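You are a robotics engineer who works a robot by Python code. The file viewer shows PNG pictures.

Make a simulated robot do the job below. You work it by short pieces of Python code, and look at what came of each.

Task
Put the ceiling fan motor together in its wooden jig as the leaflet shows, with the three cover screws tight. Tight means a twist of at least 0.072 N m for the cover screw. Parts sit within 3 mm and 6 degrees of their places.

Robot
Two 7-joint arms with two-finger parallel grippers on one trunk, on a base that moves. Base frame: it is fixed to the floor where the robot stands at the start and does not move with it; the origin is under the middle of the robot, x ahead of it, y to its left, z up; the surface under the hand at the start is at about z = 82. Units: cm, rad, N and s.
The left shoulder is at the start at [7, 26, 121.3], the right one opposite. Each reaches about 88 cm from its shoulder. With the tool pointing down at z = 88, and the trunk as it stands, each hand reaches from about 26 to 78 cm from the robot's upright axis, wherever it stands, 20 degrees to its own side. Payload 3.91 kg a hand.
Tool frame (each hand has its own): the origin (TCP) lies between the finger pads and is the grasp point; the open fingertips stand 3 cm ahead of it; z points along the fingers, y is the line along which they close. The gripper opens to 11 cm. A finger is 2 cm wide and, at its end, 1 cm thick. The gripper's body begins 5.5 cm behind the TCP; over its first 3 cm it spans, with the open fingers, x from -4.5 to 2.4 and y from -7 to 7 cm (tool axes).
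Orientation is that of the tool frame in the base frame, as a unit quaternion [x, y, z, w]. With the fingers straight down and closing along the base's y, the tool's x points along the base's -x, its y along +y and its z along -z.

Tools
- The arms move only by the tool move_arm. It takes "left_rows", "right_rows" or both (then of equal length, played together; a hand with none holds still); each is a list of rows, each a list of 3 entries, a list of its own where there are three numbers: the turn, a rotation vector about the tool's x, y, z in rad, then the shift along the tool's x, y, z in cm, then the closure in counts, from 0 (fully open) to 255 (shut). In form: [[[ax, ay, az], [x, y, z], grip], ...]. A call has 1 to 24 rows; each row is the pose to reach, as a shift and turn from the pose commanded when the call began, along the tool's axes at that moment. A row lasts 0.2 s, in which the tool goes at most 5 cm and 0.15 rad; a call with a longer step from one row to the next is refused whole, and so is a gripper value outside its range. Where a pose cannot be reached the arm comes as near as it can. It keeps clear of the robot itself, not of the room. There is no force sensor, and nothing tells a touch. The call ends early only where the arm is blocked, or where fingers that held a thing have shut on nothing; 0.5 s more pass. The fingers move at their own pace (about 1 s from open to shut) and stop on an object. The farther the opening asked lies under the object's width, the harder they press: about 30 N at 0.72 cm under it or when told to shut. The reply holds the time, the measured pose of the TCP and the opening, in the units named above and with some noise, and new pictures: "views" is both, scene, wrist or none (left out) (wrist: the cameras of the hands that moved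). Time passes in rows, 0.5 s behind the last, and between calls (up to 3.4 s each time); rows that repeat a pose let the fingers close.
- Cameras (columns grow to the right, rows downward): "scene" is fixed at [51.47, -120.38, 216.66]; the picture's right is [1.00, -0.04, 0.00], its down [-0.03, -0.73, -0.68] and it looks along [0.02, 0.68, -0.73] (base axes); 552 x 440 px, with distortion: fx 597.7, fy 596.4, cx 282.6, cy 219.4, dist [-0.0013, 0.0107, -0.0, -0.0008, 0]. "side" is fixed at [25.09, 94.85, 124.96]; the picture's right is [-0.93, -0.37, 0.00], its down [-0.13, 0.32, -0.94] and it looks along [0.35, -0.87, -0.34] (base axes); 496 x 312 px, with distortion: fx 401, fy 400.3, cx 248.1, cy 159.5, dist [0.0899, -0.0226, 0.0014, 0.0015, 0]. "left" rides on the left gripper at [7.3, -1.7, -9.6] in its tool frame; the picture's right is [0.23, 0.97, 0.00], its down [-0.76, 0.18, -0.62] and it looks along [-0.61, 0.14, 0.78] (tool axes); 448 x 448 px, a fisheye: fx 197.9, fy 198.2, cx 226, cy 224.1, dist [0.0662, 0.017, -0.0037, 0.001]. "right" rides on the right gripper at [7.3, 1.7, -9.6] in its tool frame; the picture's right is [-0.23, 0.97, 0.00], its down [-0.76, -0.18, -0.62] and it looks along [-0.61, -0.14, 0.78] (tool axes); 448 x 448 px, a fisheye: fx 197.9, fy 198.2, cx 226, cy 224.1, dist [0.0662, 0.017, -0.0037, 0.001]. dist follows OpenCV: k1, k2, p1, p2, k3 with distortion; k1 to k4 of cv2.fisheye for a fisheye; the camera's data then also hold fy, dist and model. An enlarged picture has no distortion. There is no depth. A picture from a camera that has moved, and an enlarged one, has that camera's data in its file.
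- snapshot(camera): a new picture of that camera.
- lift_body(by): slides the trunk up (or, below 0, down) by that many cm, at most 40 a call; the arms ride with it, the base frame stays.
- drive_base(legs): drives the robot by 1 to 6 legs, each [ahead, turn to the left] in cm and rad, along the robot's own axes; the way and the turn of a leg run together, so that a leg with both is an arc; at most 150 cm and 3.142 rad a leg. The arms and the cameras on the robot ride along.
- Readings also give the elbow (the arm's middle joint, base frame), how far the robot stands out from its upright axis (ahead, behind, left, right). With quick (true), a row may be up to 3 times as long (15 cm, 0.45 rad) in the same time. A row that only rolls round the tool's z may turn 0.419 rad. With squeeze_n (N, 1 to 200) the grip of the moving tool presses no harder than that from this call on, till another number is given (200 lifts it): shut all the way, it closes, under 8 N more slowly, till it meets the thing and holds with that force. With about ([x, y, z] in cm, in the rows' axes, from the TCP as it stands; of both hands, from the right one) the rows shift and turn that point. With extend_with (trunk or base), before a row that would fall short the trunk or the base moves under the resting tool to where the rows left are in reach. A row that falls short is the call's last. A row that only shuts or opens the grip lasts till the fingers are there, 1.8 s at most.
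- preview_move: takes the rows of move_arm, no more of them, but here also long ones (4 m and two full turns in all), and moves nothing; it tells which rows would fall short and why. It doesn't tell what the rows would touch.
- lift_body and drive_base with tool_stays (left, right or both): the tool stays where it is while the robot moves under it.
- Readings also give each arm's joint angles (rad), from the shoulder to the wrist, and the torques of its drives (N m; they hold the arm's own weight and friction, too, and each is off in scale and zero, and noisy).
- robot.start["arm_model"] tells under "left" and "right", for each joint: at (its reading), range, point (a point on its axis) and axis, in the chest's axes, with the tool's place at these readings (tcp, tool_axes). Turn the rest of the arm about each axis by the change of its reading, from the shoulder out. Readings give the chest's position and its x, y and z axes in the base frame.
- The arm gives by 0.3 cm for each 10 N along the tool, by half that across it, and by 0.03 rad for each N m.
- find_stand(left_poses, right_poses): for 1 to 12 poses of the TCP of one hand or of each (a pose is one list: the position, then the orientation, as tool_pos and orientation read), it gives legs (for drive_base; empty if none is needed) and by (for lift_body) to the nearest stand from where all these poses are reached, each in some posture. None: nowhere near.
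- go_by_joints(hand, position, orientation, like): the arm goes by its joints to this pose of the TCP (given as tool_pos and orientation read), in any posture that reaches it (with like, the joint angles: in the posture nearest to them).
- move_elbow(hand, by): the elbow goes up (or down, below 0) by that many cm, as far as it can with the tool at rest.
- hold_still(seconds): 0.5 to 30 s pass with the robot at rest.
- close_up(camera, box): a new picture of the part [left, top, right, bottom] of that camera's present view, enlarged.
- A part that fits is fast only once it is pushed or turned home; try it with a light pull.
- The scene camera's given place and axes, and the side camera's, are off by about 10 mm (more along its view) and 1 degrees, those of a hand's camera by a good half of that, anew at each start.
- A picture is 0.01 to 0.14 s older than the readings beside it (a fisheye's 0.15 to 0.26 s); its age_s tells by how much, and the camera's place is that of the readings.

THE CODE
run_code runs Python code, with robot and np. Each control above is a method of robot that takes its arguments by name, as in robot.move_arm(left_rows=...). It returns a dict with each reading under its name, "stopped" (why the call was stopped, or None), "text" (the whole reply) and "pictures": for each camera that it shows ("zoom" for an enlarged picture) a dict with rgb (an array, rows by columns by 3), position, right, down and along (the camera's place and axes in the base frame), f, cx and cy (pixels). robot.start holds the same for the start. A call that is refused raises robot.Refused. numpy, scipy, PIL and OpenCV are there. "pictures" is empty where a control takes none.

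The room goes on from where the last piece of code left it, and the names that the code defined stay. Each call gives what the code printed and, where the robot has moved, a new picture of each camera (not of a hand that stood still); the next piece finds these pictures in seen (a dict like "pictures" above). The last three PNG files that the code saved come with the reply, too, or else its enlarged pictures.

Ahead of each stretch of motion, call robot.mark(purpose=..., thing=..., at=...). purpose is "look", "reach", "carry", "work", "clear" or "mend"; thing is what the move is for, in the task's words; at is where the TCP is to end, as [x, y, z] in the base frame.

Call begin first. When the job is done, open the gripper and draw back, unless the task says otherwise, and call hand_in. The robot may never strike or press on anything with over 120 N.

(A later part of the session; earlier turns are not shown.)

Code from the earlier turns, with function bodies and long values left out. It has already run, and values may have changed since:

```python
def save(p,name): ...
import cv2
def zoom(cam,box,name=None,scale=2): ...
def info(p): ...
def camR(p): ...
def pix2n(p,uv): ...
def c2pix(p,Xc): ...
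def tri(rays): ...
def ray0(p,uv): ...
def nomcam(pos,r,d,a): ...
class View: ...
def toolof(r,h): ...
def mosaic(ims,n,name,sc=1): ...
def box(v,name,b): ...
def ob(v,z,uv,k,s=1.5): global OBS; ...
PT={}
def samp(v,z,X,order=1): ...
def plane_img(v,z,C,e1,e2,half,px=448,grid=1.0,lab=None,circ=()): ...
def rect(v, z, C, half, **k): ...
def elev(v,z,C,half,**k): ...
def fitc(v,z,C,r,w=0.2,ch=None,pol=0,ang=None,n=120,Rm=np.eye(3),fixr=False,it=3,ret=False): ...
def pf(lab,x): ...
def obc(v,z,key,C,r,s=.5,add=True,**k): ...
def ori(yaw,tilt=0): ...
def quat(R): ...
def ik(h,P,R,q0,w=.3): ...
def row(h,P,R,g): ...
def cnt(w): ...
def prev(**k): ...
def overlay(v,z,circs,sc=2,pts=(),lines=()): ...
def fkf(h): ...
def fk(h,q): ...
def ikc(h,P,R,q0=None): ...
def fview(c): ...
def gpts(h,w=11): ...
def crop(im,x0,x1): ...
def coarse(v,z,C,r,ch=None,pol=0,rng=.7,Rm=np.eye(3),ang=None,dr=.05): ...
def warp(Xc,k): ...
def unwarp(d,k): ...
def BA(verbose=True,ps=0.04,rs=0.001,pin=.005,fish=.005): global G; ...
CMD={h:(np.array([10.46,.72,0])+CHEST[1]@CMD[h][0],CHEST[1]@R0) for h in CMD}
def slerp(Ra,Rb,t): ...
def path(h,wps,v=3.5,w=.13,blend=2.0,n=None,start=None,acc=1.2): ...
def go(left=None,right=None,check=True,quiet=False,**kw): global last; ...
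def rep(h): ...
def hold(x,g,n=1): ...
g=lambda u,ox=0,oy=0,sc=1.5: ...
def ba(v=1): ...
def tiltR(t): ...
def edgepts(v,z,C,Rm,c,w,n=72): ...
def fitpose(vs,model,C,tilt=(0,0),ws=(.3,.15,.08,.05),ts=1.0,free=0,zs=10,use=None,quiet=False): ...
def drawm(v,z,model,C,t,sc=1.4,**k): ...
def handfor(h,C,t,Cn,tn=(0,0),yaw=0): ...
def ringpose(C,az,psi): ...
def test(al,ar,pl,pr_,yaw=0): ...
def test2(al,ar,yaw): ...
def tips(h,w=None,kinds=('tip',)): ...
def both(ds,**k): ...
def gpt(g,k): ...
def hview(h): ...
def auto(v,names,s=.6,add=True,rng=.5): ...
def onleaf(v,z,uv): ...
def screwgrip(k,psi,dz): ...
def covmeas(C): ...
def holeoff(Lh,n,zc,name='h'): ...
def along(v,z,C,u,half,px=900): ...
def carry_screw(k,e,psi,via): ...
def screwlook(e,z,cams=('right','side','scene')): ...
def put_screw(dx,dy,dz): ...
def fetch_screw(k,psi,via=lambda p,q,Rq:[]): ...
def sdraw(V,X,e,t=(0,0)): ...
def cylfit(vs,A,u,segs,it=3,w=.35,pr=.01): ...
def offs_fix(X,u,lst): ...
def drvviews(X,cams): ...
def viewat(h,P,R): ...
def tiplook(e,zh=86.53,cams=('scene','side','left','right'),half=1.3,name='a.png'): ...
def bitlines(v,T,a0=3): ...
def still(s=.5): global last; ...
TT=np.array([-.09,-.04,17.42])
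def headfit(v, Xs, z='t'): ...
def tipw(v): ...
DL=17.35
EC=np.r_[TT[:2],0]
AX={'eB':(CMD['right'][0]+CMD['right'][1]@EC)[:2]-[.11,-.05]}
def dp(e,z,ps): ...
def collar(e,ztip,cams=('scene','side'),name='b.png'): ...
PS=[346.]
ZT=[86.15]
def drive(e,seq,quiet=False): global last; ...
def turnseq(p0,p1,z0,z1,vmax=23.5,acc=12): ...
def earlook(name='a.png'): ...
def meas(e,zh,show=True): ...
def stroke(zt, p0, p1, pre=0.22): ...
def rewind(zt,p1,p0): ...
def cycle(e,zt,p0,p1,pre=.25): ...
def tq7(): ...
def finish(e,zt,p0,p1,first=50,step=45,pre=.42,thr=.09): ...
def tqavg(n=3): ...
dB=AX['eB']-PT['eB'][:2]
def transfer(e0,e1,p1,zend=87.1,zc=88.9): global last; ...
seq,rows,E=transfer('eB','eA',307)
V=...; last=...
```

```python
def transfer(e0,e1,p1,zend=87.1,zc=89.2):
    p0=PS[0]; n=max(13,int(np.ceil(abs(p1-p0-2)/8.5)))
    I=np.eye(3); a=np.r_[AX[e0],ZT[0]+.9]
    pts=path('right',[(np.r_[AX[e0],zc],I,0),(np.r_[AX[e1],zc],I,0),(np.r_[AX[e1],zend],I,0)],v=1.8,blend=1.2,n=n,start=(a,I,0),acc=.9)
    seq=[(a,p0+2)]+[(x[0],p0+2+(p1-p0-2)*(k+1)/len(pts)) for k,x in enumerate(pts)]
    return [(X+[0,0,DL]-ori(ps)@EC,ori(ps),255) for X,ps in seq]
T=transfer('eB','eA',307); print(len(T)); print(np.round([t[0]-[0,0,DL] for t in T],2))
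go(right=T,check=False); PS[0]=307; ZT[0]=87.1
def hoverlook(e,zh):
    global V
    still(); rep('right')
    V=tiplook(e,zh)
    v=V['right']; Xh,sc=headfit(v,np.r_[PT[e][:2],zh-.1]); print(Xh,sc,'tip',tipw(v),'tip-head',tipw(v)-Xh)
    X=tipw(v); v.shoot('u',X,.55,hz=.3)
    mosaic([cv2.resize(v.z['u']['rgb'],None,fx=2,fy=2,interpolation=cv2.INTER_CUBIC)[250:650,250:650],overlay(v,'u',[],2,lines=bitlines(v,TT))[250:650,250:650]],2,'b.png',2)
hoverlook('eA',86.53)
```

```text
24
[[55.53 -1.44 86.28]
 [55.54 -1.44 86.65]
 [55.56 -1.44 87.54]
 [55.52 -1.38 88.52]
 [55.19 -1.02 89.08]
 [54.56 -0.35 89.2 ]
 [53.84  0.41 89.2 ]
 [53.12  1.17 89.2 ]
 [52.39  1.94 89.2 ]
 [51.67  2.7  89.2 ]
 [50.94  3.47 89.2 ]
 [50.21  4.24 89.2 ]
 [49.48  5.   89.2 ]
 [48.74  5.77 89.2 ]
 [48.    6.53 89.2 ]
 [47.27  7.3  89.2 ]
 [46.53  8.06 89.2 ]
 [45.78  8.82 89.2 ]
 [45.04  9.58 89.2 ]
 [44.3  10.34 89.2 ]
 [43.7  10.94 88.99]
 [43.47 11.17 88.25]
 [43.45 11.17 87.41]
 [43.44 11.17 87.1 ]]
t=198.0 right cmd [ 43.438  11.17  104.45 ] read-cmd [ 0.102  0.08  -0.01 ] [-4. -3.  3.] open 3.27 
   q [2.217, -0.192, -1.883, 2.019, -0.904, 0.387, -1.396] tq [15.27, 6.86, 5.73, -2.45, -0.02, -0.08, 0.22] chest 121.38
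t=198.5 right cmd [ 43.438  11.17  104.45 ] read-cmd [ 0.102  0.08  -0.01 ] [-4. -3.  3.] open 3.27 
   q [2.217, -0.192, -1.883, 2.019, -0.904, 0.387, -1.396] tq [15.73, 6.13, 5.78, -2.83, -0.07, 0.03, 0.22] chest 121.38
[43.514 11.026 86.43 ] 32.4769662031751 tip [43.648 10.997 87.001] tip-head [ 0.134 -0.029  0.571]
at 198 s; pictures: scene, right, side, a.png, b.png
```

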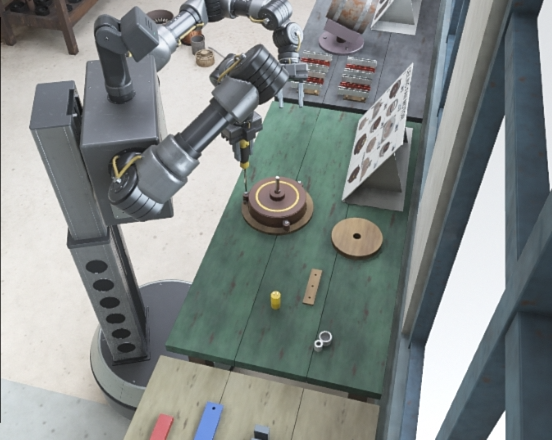

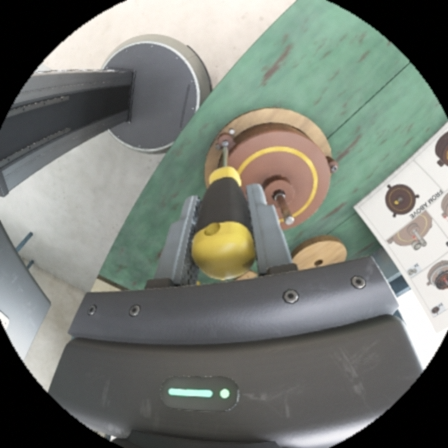

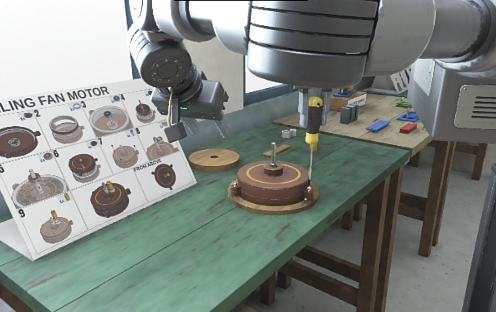

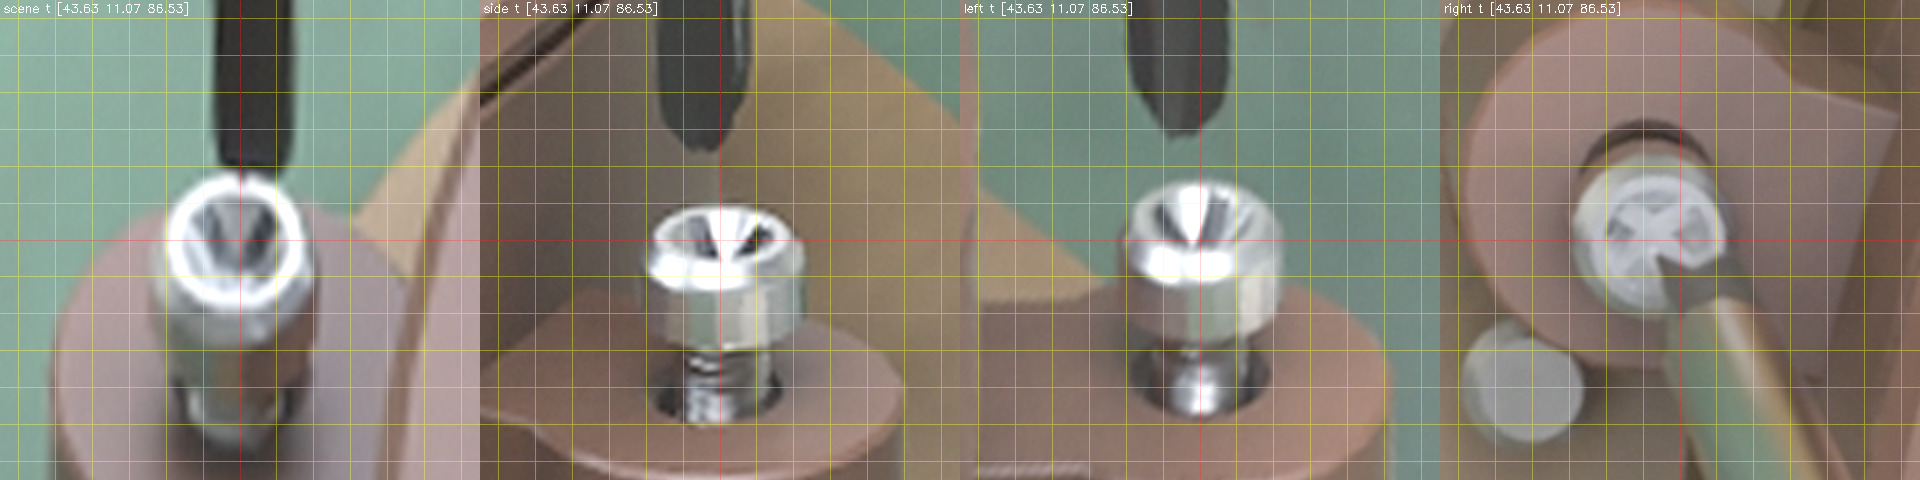

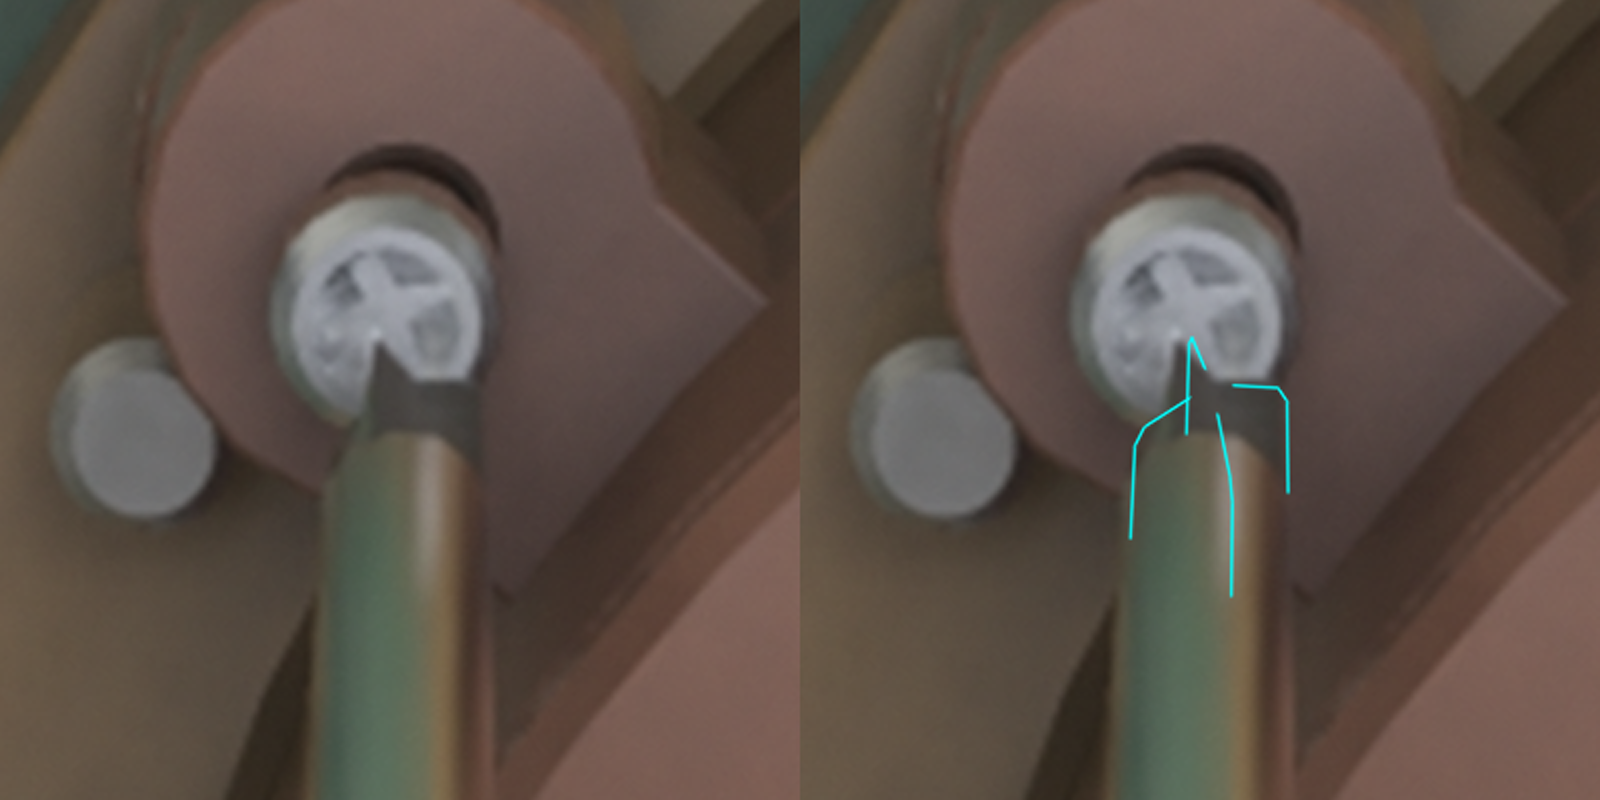

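```python
AX['eA']=AX['eA']-[.09,-.02]
robot.mark(purpose='work',thing='second cover screw',at=dp('eA',85.8,62)[0].tolist())
zt=86.19
drive('eA',[(86.75,307),(86.4,307),(86.1,307)]+turnseq(307,64,zt-.2,zt-.27,vmax=20,acc=8))
zt,ims=meas('eA',86.48)
```

```text
t=202.2 right cmd [ 43.295  11.031 103.27 ] read-cmd [0.195 0.049 0.21 ] [ 1. -9.  0.] open 3.27 
   q [2.023, -0.159, -1.703, 2.016, -1.194, 0.305, 2.808] tq [13.52, 3.79, 5.18, -0.98, 0.04, 0.31, 0.26] chest 121.42
collar z 87.780 tip z 86.180 cmd 85.920
at 202 s; pictures: scene, right, side, a.png
```

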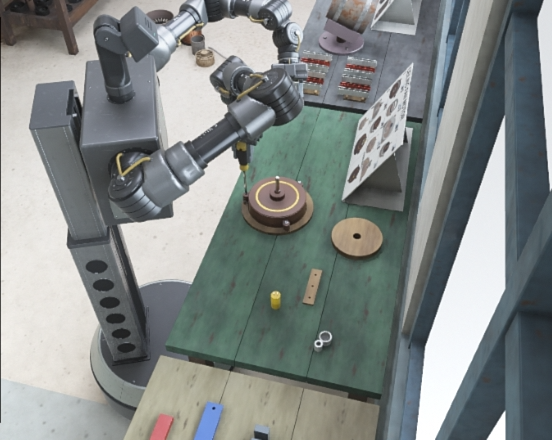

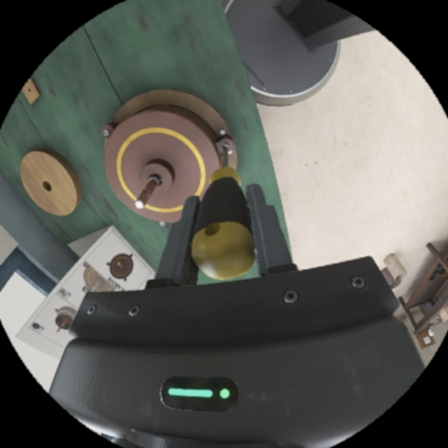

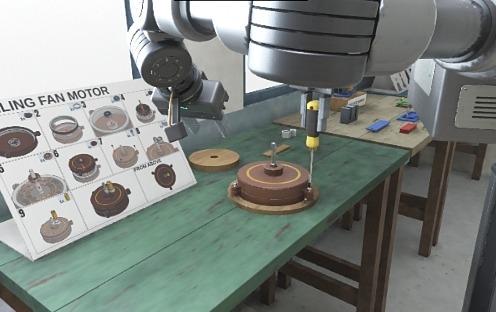

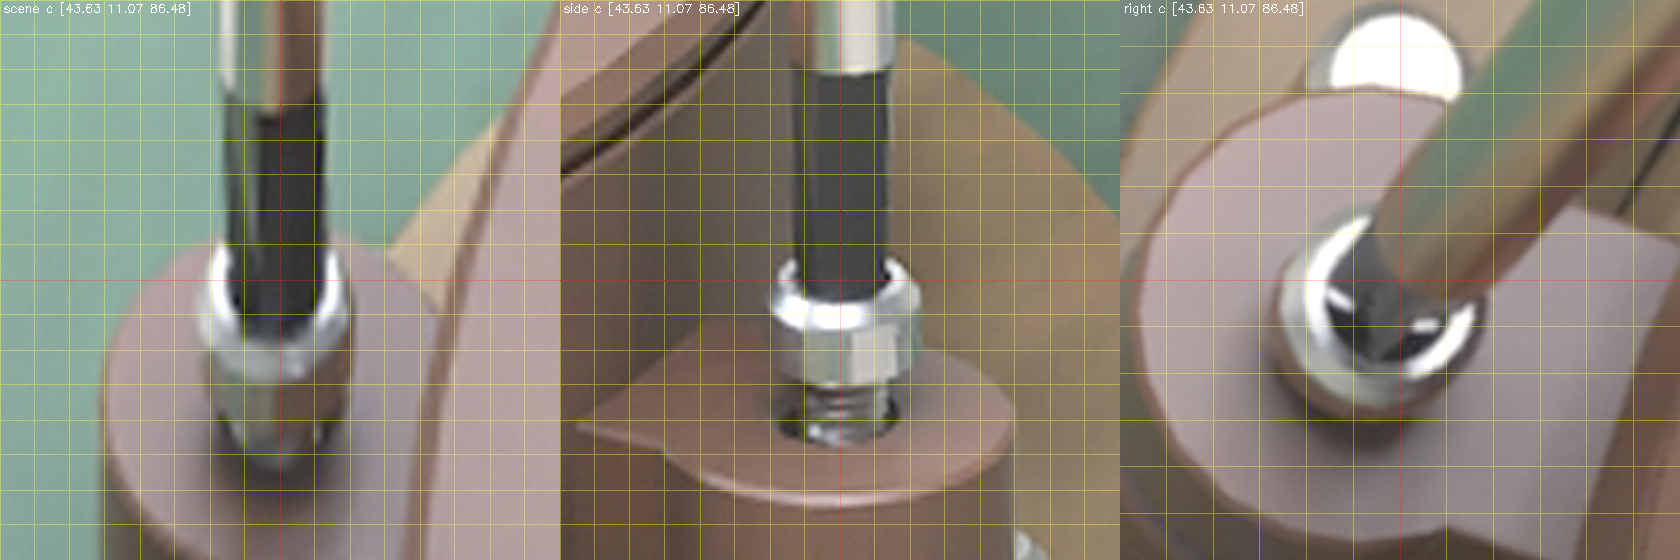

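```python
IM=[]
for i in range(5):
    cycle('eA',zt,339,64)
    z2,ims=meas('eA',zt+.26,False); IM+=ims[1:2]; d=zt-z2; zt=z2
    if not .03<d<.085 or abs(tq7()-.23)>.11: break
mosaic(IM+ims[2:],3,'a.png')
```

```text
t=209.1 right cmd [ 43.295  11.031 103.23 ] read-cmd [ 0.275 -0.091  0.34 ] [-1. -3.  3.] open 3.27 
   q [2.014, -0.159, -1.7, 2.007, -1.201, 0.311, 2.798] tq [14.07, 3.37, 5.18, -0.53, -0.05, 0.09, 0.26] chest 121.42
collar z 87.720 tip z 86.120 cmd 85.880
t=215.9 right cmd [ 43.295  11.031 103.17 ] read-cmd [ 0.325 -0.031  0.25 ] [ 1. -6.  3.] open 3.27 
   q [2.023, -0.162, -1.709, 2.012, -1.189, 0.309, 2.805] tq [13.5, 2.6, 5.45, -0.69, 0.24, 0.3, 0.22] chest 121.45
collar z 87.650 tip z 86.050 cmd 85.820
t=223.1 right cmd [ 43.295  11.031 103.1  ] read-cmd [ 0.185 -0.071  0.29 ] [-2. -4.  5.] open 3.27 
   q [2.018, -0.162, -1.705, 2.011, -1.196, 0.305, 2.801] tq [14.35, 2.47, 5.22, -0.63, 0.14, 0.24, 0.26] chest 121.49
collar z 87.605 tip z 86.005 cmd 85.750
t=230.0 right cmd [ 43.295  11.031 103.055] read-cmd [0.275 0.039 0.275] [-1. -3. -2.] open 3.27 
   q [2.011, -0.161, -1.702, 2.009, -1.203, 0.307, 2.8] tq [13.8, 3.37, 5.01, -0.63, 0.23, 0.11, 0.24] chest 121.37
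collar z 87.545 tip z 85.945 cmd 85.705
t=237.0 right cmd [ 43.295  11.031 102.995] read-cmd [ 0.225 -0.021  0.175] [-0. -7. -3.] open 3.27 
   q [2.016, -0.162, -1.707, 2.014, -1.196, 0.302, 2.812] tq [15.23, 3.04, 5.71, -1.17, -0.02, 0.29, 0.29] chest 121.5
collar z 87.480 tip z 85.880 cmd 85.645
at 237 s; pictures: scene, right, side, a.png
```

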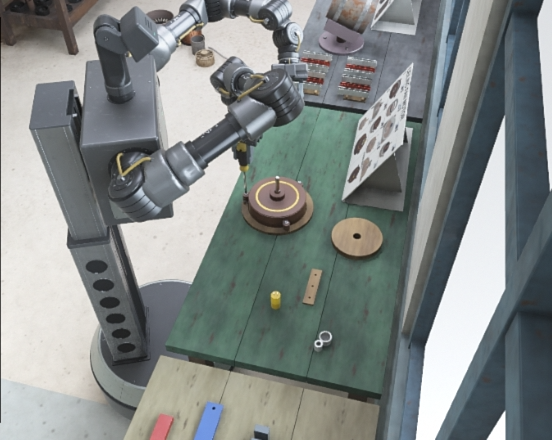

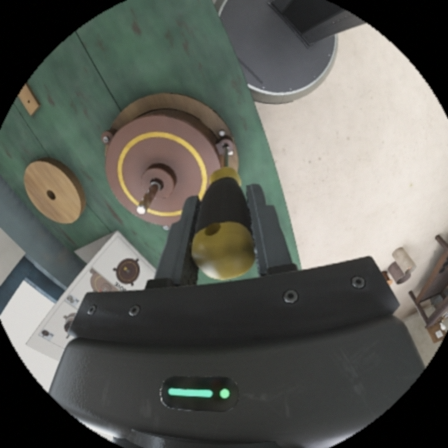

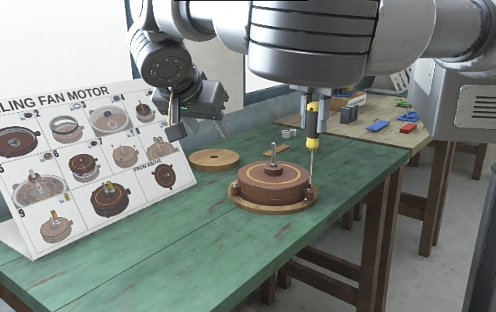

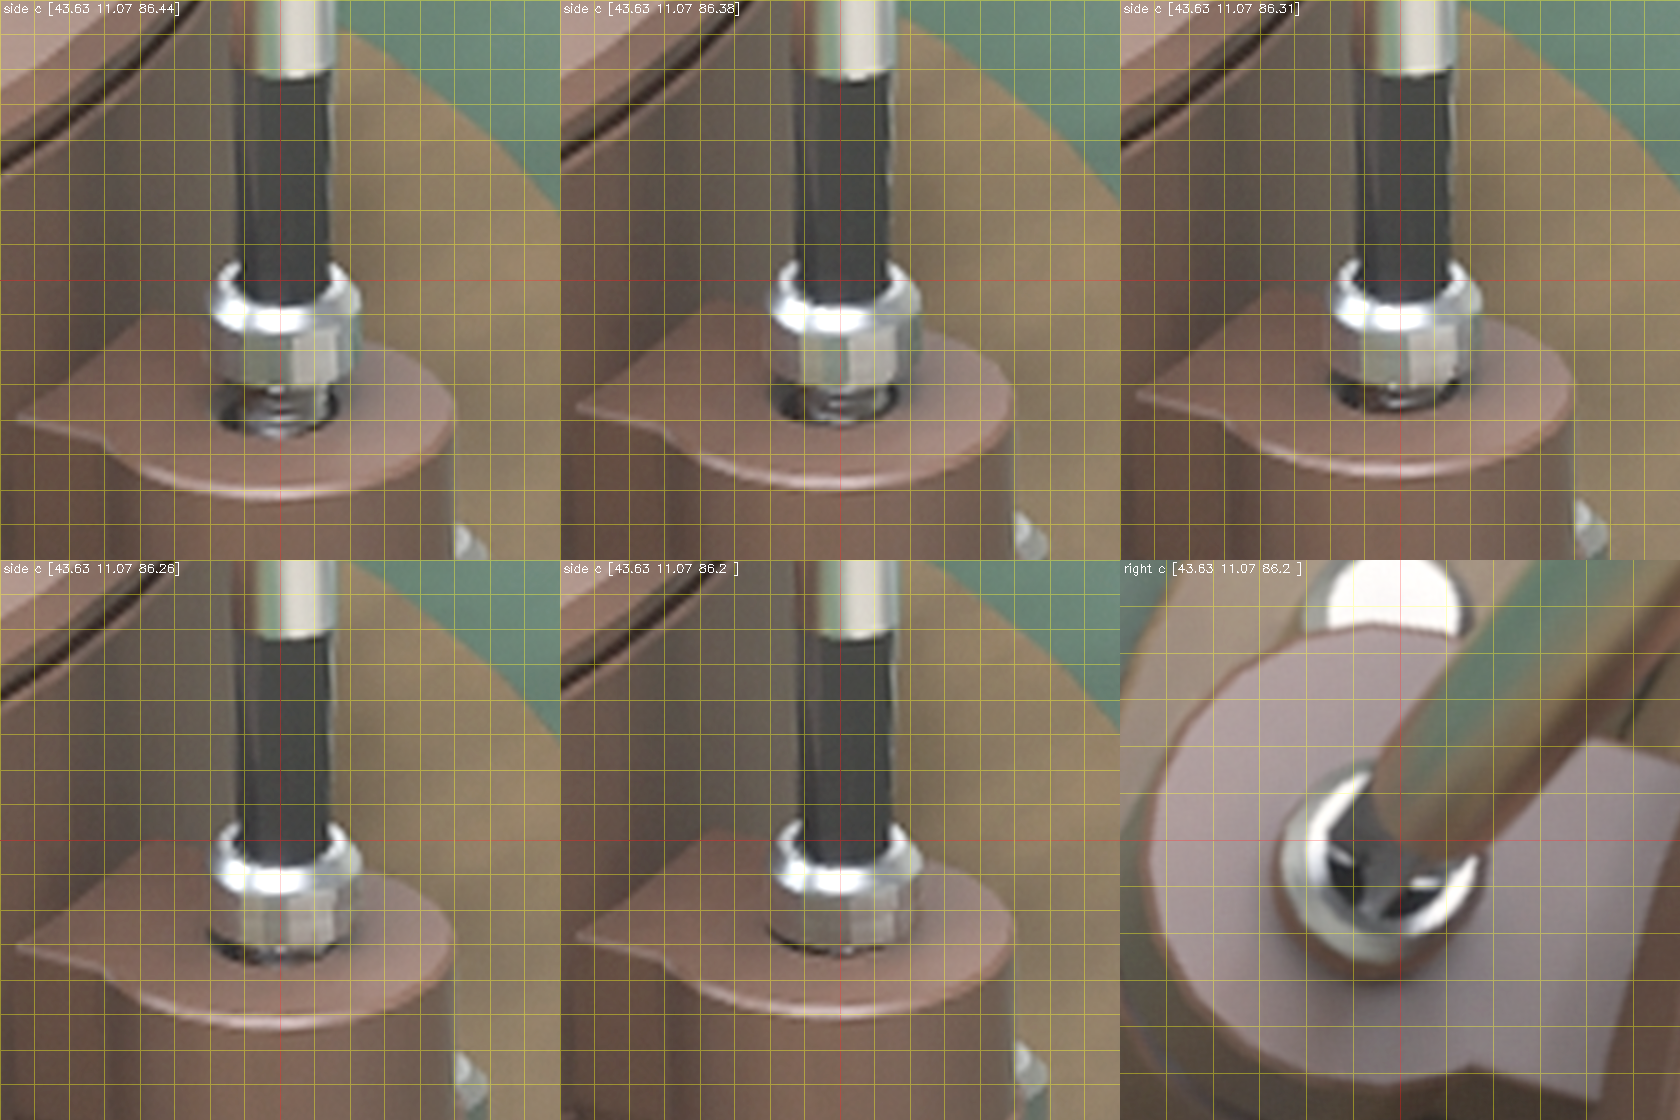

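```python
z2=finish('eA',zt,339,58,first=175,step=40)
```

```text
Traceback (most recent call last):
  File "code107", line 1, in <module>
    z2=finish('eA',zt,339,58,first=175,step=40)
  File "code99", line 4, in finish
    drive(e,[(zt+.3,p0),(zt-.1,p0)]+turnseq(p0,p0-first,zt-pre+.05,zt-pre))
    ~~~~~^^^^^^^^^^^^^^^^^^^^^^^^^^^^^^^^^^^^^^^^^^^^^^^^^^^^^^^^^^^^^^^^^^
  File "code93", line 9, in drive
    last=rr=robot.move_arm(right_rows=rows); LOG.append({k:v for k,v in rr.items() if k!='pictures'})
            ~~~~~~~~~~~~~~^^^^^^^^^^^^^^^^^
Refused: row 3 steps farther than a row can; nothing moved
at 240 s; pictures: scene, right, side
```

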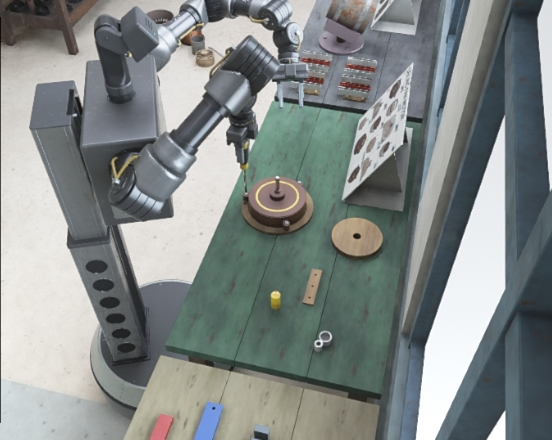

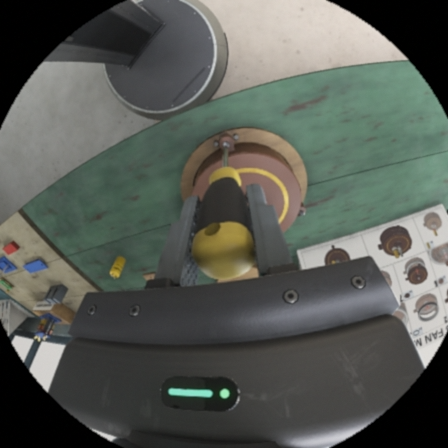

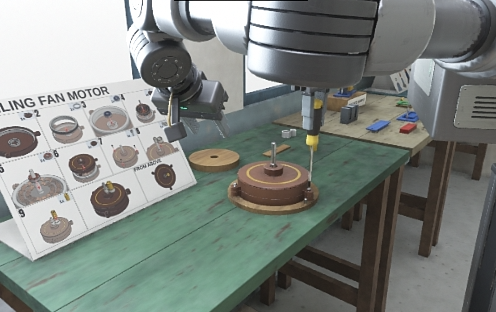

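```python
def finish(e,zt,p0,p1,first=50,step=45,pre=.42,thr=.09,rew=True):
    if rew: drive(e,rewind(zt,PS[0],p0),quiet=True)
    drive(e,[(zt+.3,p0),(zt-.12,p0)]+turnseq(p0,p0-first,zt-pre+.05,zt-pre,acc=8.3))
    while True:
        z,ims=meas(e,zt+.3,False)
        if abs(tq7()-.23)>thr or z>zt+.02 or PS[0]<=p1+1: break
        drive(e,turnseq(PS[0],max(p1,PS[0]-step),ZT[0],ZT[0]-.01,acc=23))
    mosaic(ims,3,'a.png'); return z
z2=finish('eA',zt,339,58,first=175,step=40,rew=False); print(PS)
```

```text
t=243.2 right cmd [ 43.446  11.031 102.81 ] read-cmd [ 0.254 -0.011  0.4  ] [ 5. -9.  0.] open 3.27 
   q [2.094, -0.173, -1.794, 2.023, -1.065, 0.319, 1.08] tq [12.33, 3.51, 4.5, -0.69, 0.08, 0.24, 0.27] chest 121.5
collar z 87.445 tip z 85.845 cmd 85.460
t=244.0 right cmd [ 43.388  10.997 102.8  ] read-cmd [0.342 0.003 0.4  ] [-1. -6.  4.] open 3.27 
   q [2.059, -0.168, -1.759, 2.016, -1.119, 0.312, 1.763] tq [13.53, 2.23, 4.67, -0.73, 0.42, 0.02, 0.26] chest 121.55
collar z 87.440 tip z 85.840 cmd 85.450
t=244.9 right cmd [ 43.321  11.009 102.79 ] read-cmd [ 0.159 -0.129  0.39 ] [-2. -7.  8.] open 3.27 
   q [2.028, -0.166, -1.724, 2.012, -1.171, 0.305, 2.45] tq [12.96, 2.69, 4.95, -1.06, 0.43, 0.3, 0.44] chest 121.54
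collar z 87.435 tip z 85.835 cmd 85.440
[np.float64(84.0)]
at 245 s; pictures: scene, right, side, a.png
```

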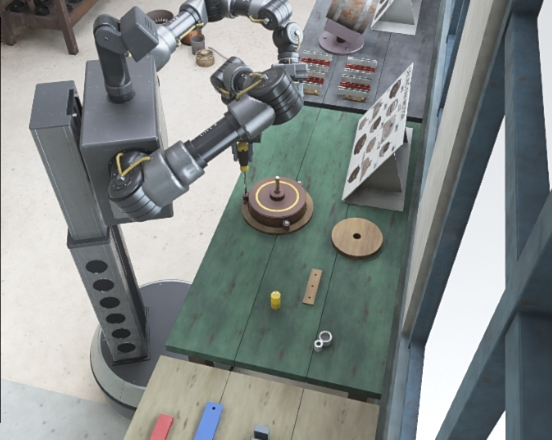

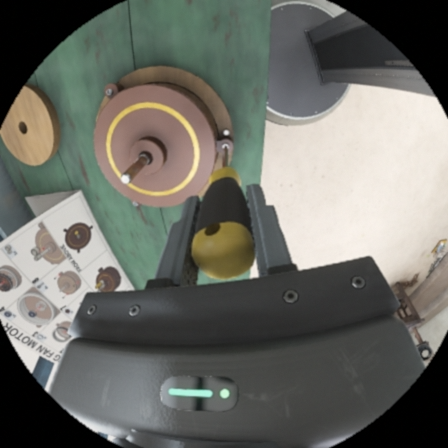

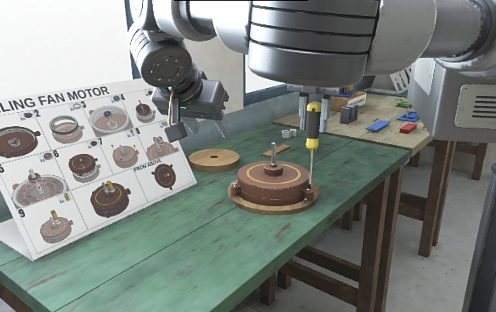

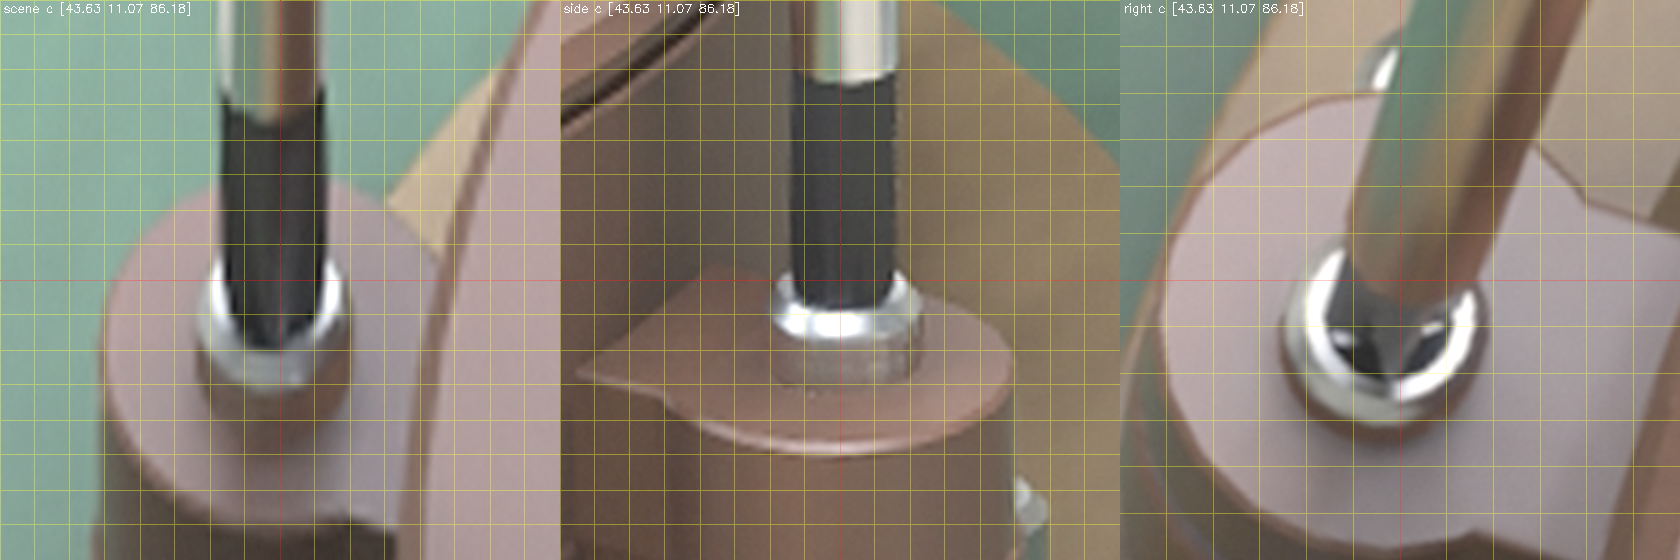

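```python
drive('eA',[(ZT[0]-.02,PS[0]-10)])
tqavg(3); meas('eA',86.15);
W2=earlook('b.png')
for ps in(314,44): print(ps,ikc('right',np.r_[PT['eC'][:2],103.5],ori(ps))[0])
```

```text
t=245.7 right cmd [ 43.307  11.019 102.77 ] read-cmd [ 0.223 -0.149  0.41 ] [-0. -3. 10.] open 3.27 
   q [2.014, -0.161, -1.712, 2.009, -1.189, 0.304, 2.616] tq [12.95, 3.27, 4.55, -1.17, 0.22, 0.11, 0.55] chest 121.53
tq7 [0.55, 0.49, 0.39, 0.37] twist 0.221
collar z 87.440 tip z 85.840 cmd 85.420
314 [ 1.98  -0.23  -1.943  1.295 -1.224  0.508 -2.219]
44 [ 1.979 -0.23  -1.942  1.295 -1.225  0.507  2.493]
at 247 s; pictures: scene, right, side, a.png, b.png
```

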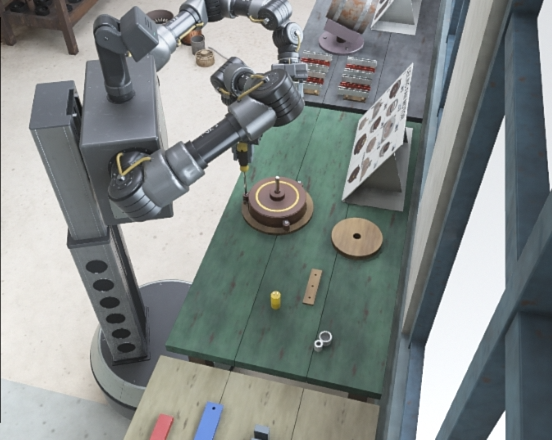

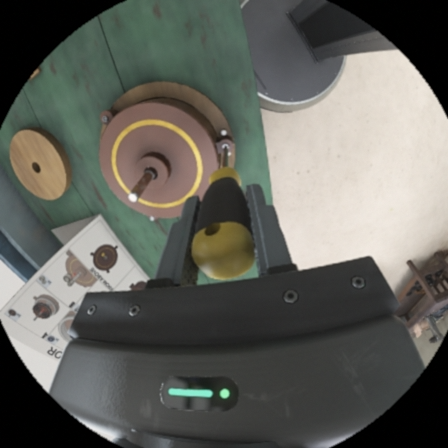

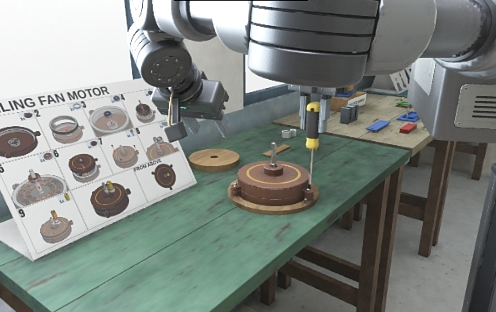

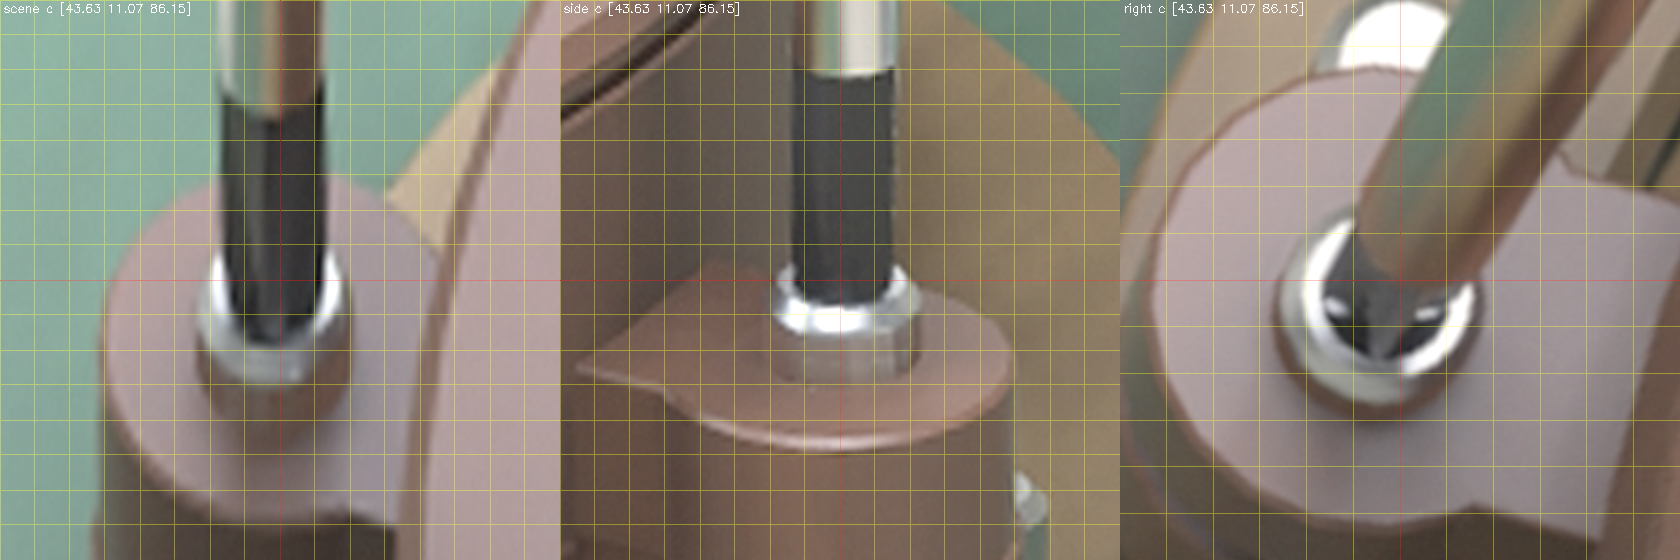

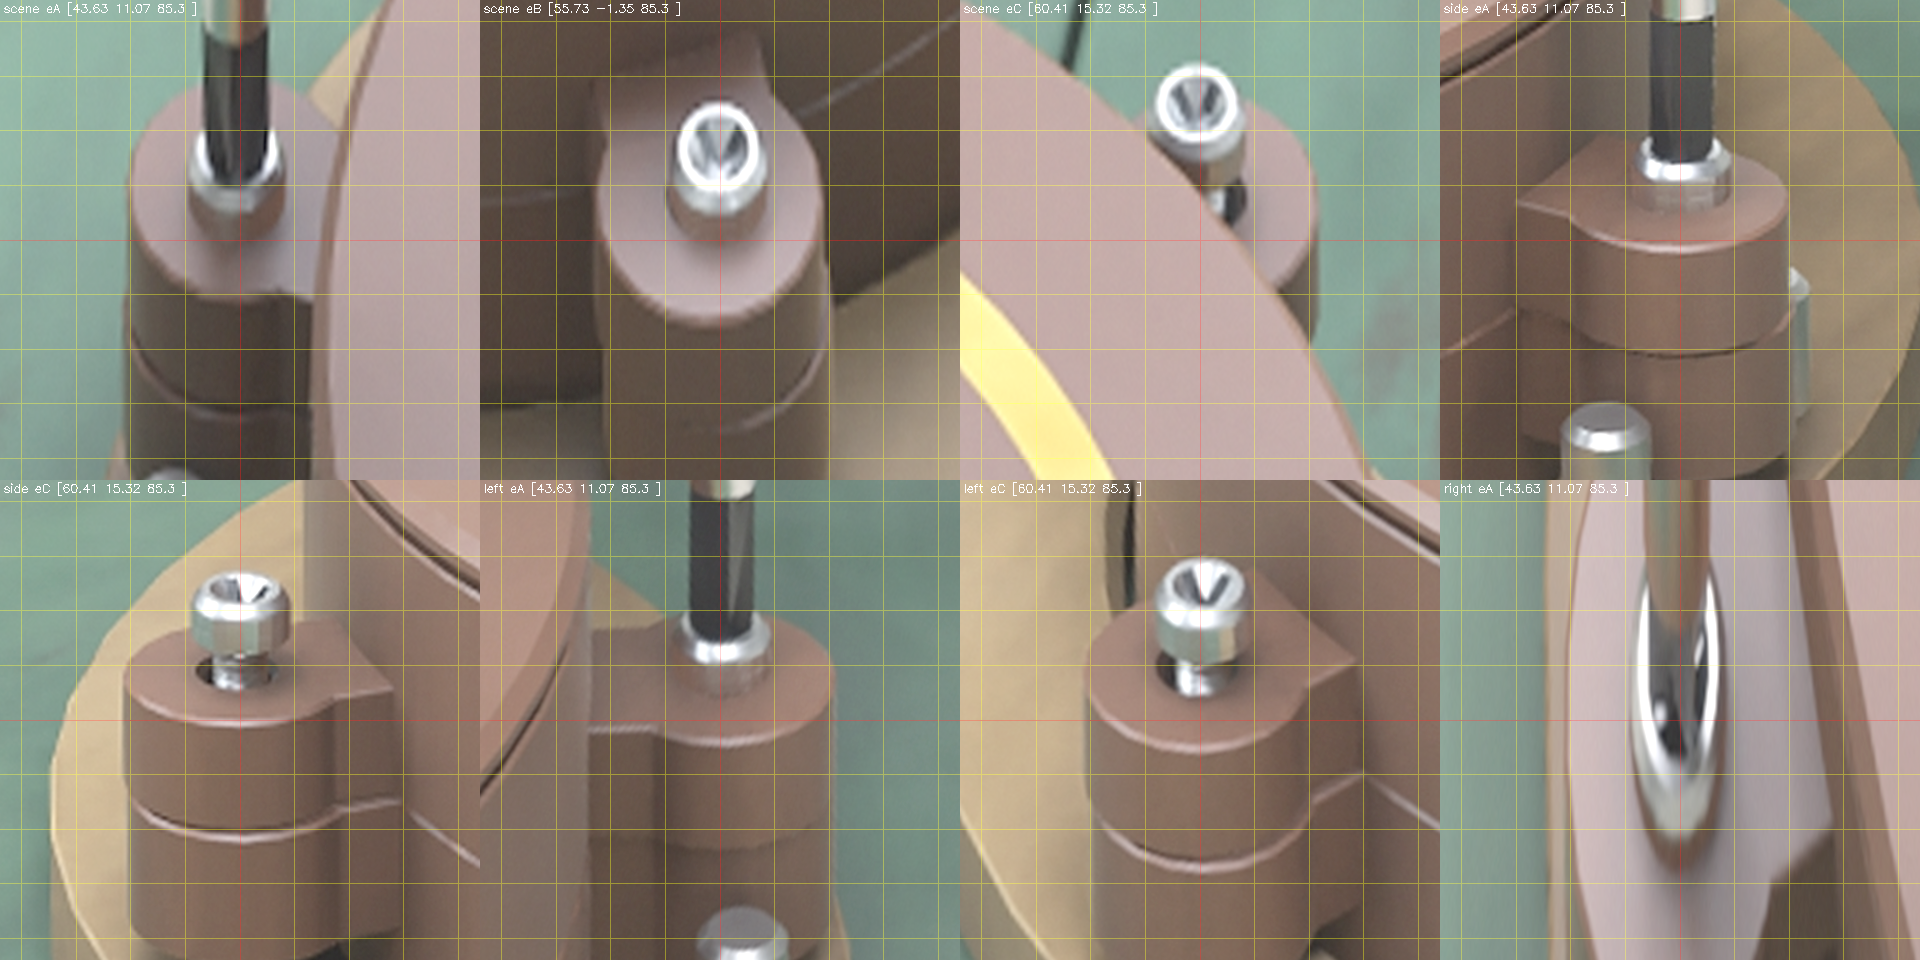

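```python
AX['eC']=PT['eC'][:2]+[-.26,.04]
p0=PS[0]; seq=[(np.r_[AX['eA'],86.25],p0+2),(np.r_[AX['eA'],87.0],p0+10)]+[(np.r_[AX['eA'],87.0],p0+10+a) for a in(18,41,64,80)]
I=np.eye(3)
pts=path('right',[(np.r_[AX['eA'],89.2],I,0),(np.r_[AX['eC'],89.2],I,0),(np.r_[AX['eC'],87.1],I,0)],v=1.8,blend=1.2,n=18,start=(seq[-1][0],I,0),acc=.9)
pa=seq[-1][1]; seq+=[(x[0],pa+(314-pa)*(k+1)/len(pts)) for k,x in enumerate(pts)]; print(len(seq),(314-pa)/len(pts))
T=[(X+[0,0,DL]-ori(ps)@EC,ori(ps),255) for X,ps in seq]
robot.mark(purpose='carry',thing='screwdriver to the third cover screw',at=T[-1][0].tolist())
go(right=T,check=False); PS[0]=314; ZT[0]=87.1
hoverlook('eC',86.53)
```

```text
24 8.333333333333334
t=252.4 right cmd [ 60.116  15.449 104.45 ] read-cmd [ 0.104  0.021 -0.1  ] [-4. -0. -3.] open 3.27 
   q [2.121, -0.269, -2.152, 1.377, -0.93, 0.651, -2.056] tq [21.07, 6.41, 4.96, -3.49, 0.02, 0.12, 0.25] chest 121.51
t=252.9 right cmd [ 60.116  15.449 104.45 ] read-cmd [ 0.104 -0.059 -0.02 ] [-5. -2.  2.] open 3.27 
   q [2.122, -0.267, -2.154, 1.379, -0.93, 0.651, -2.058] tq [20.78, 6.52, 4.86, -3.82, -0.04, 0.02, 0.24] chest 121.51
[60.349 15.416 86.43 ] 34.91744360156849 tip [60.327 15.25  87.001] tip-head [-0.023 -0.166  0.571]
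at 253 s; pictures: scene, right, side, a.png, b.png
```

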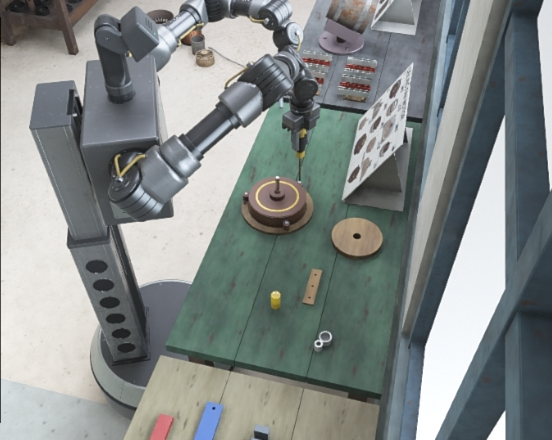

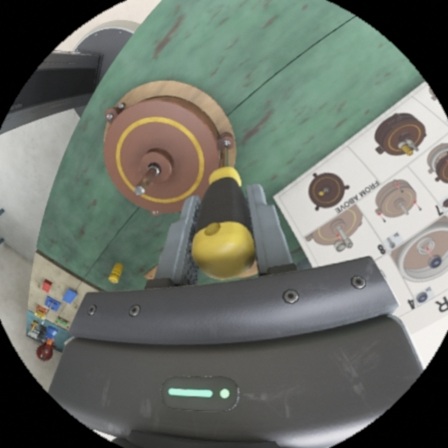

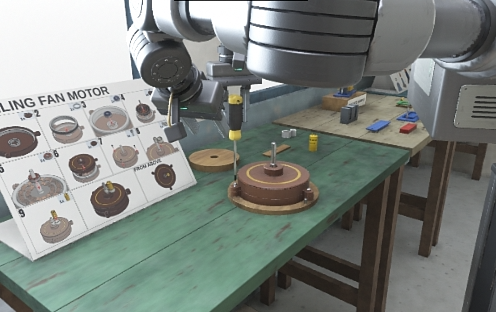

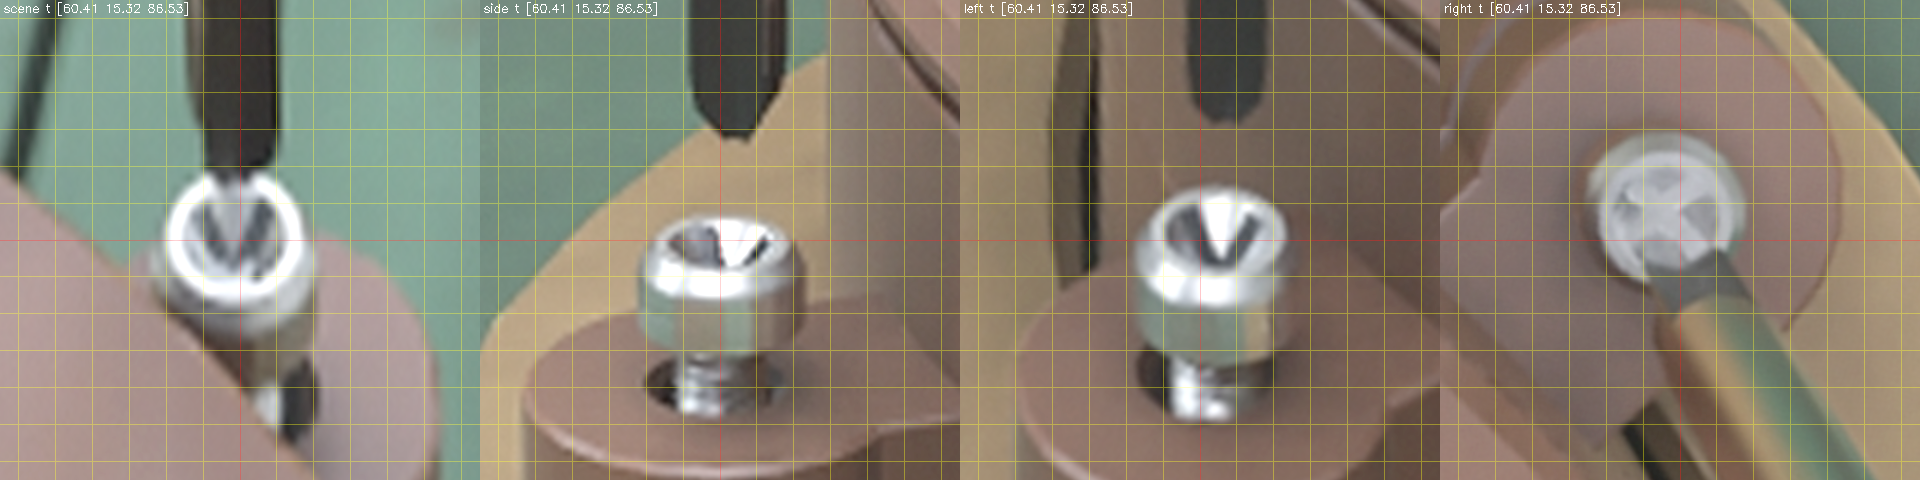

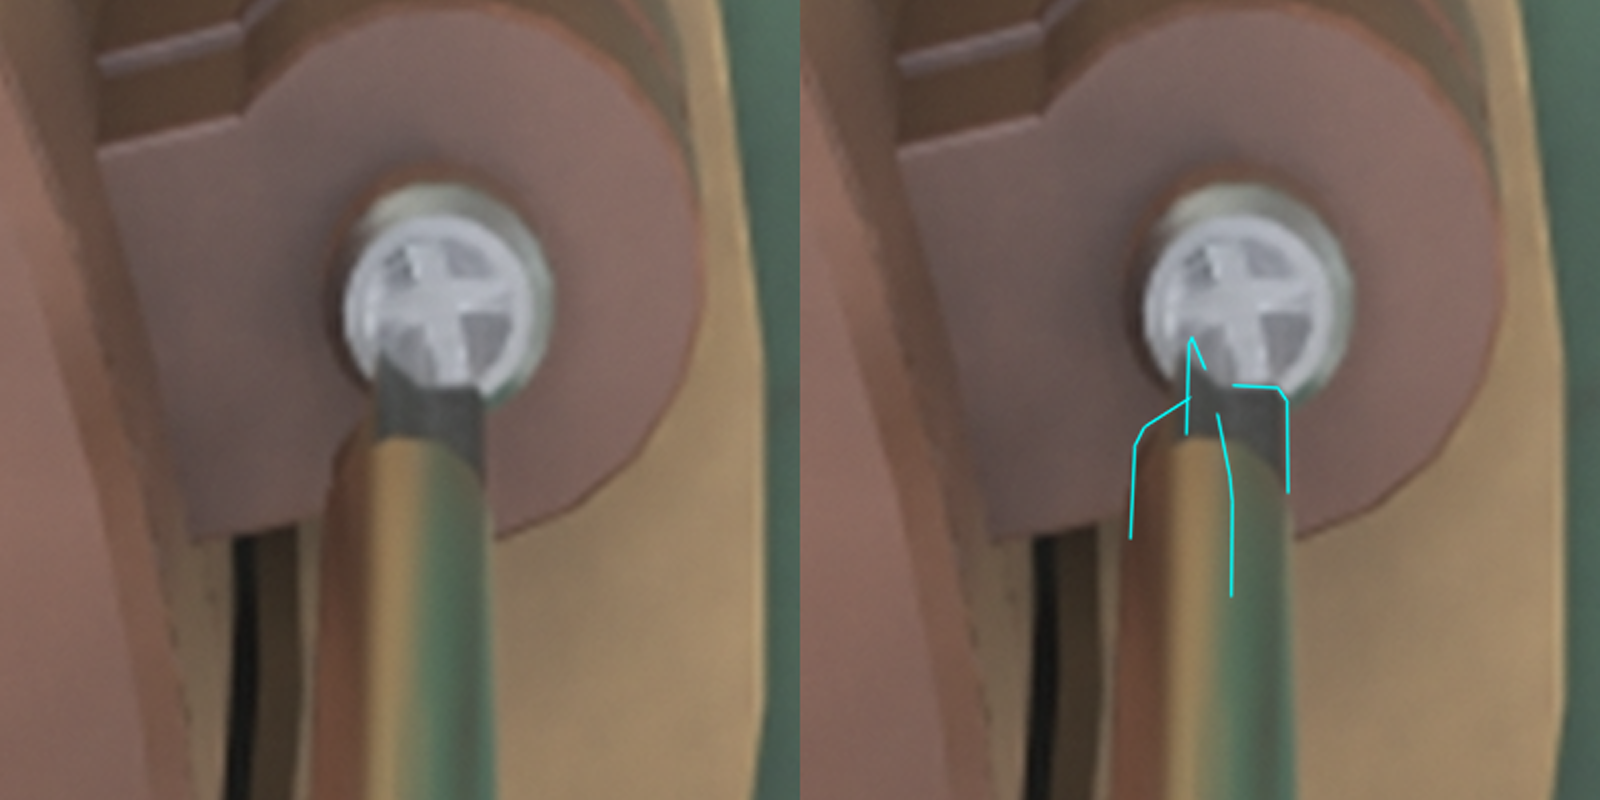

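```python
AX['eC']=AX['eC']+[.0,.16]
robot.mark(purpose='work',thing='third cover screw',at=dp('eC',85.8,38)[0].tolist())
zt=86.19
drive('eC',[(86.8,308),(86.45,307),(86.1,307)]+turnseq(307,38,zt-.2,zt-.27,vmax=20,acc=8))
zt,ims=meas('eC',86.47)
```

```text
t=257.2 right cmd [ 60.054  15.492 103.27 ] read-cmd [ 0.086 -0.032  0.16 ] [-2. -5.  1.] open 3.27 
   q [1.962, -0.225, -1.909, 1.295, -1.262, 0.476, 2.587] tq [17.31, 3.49, 5.04, -1.54, 0.1, 0.16, 0.28] chest 121.48
collar z 87.720 tip z 86.120 cmd 85.920
at 257 s; pictures: scene, right, side, a.png
```

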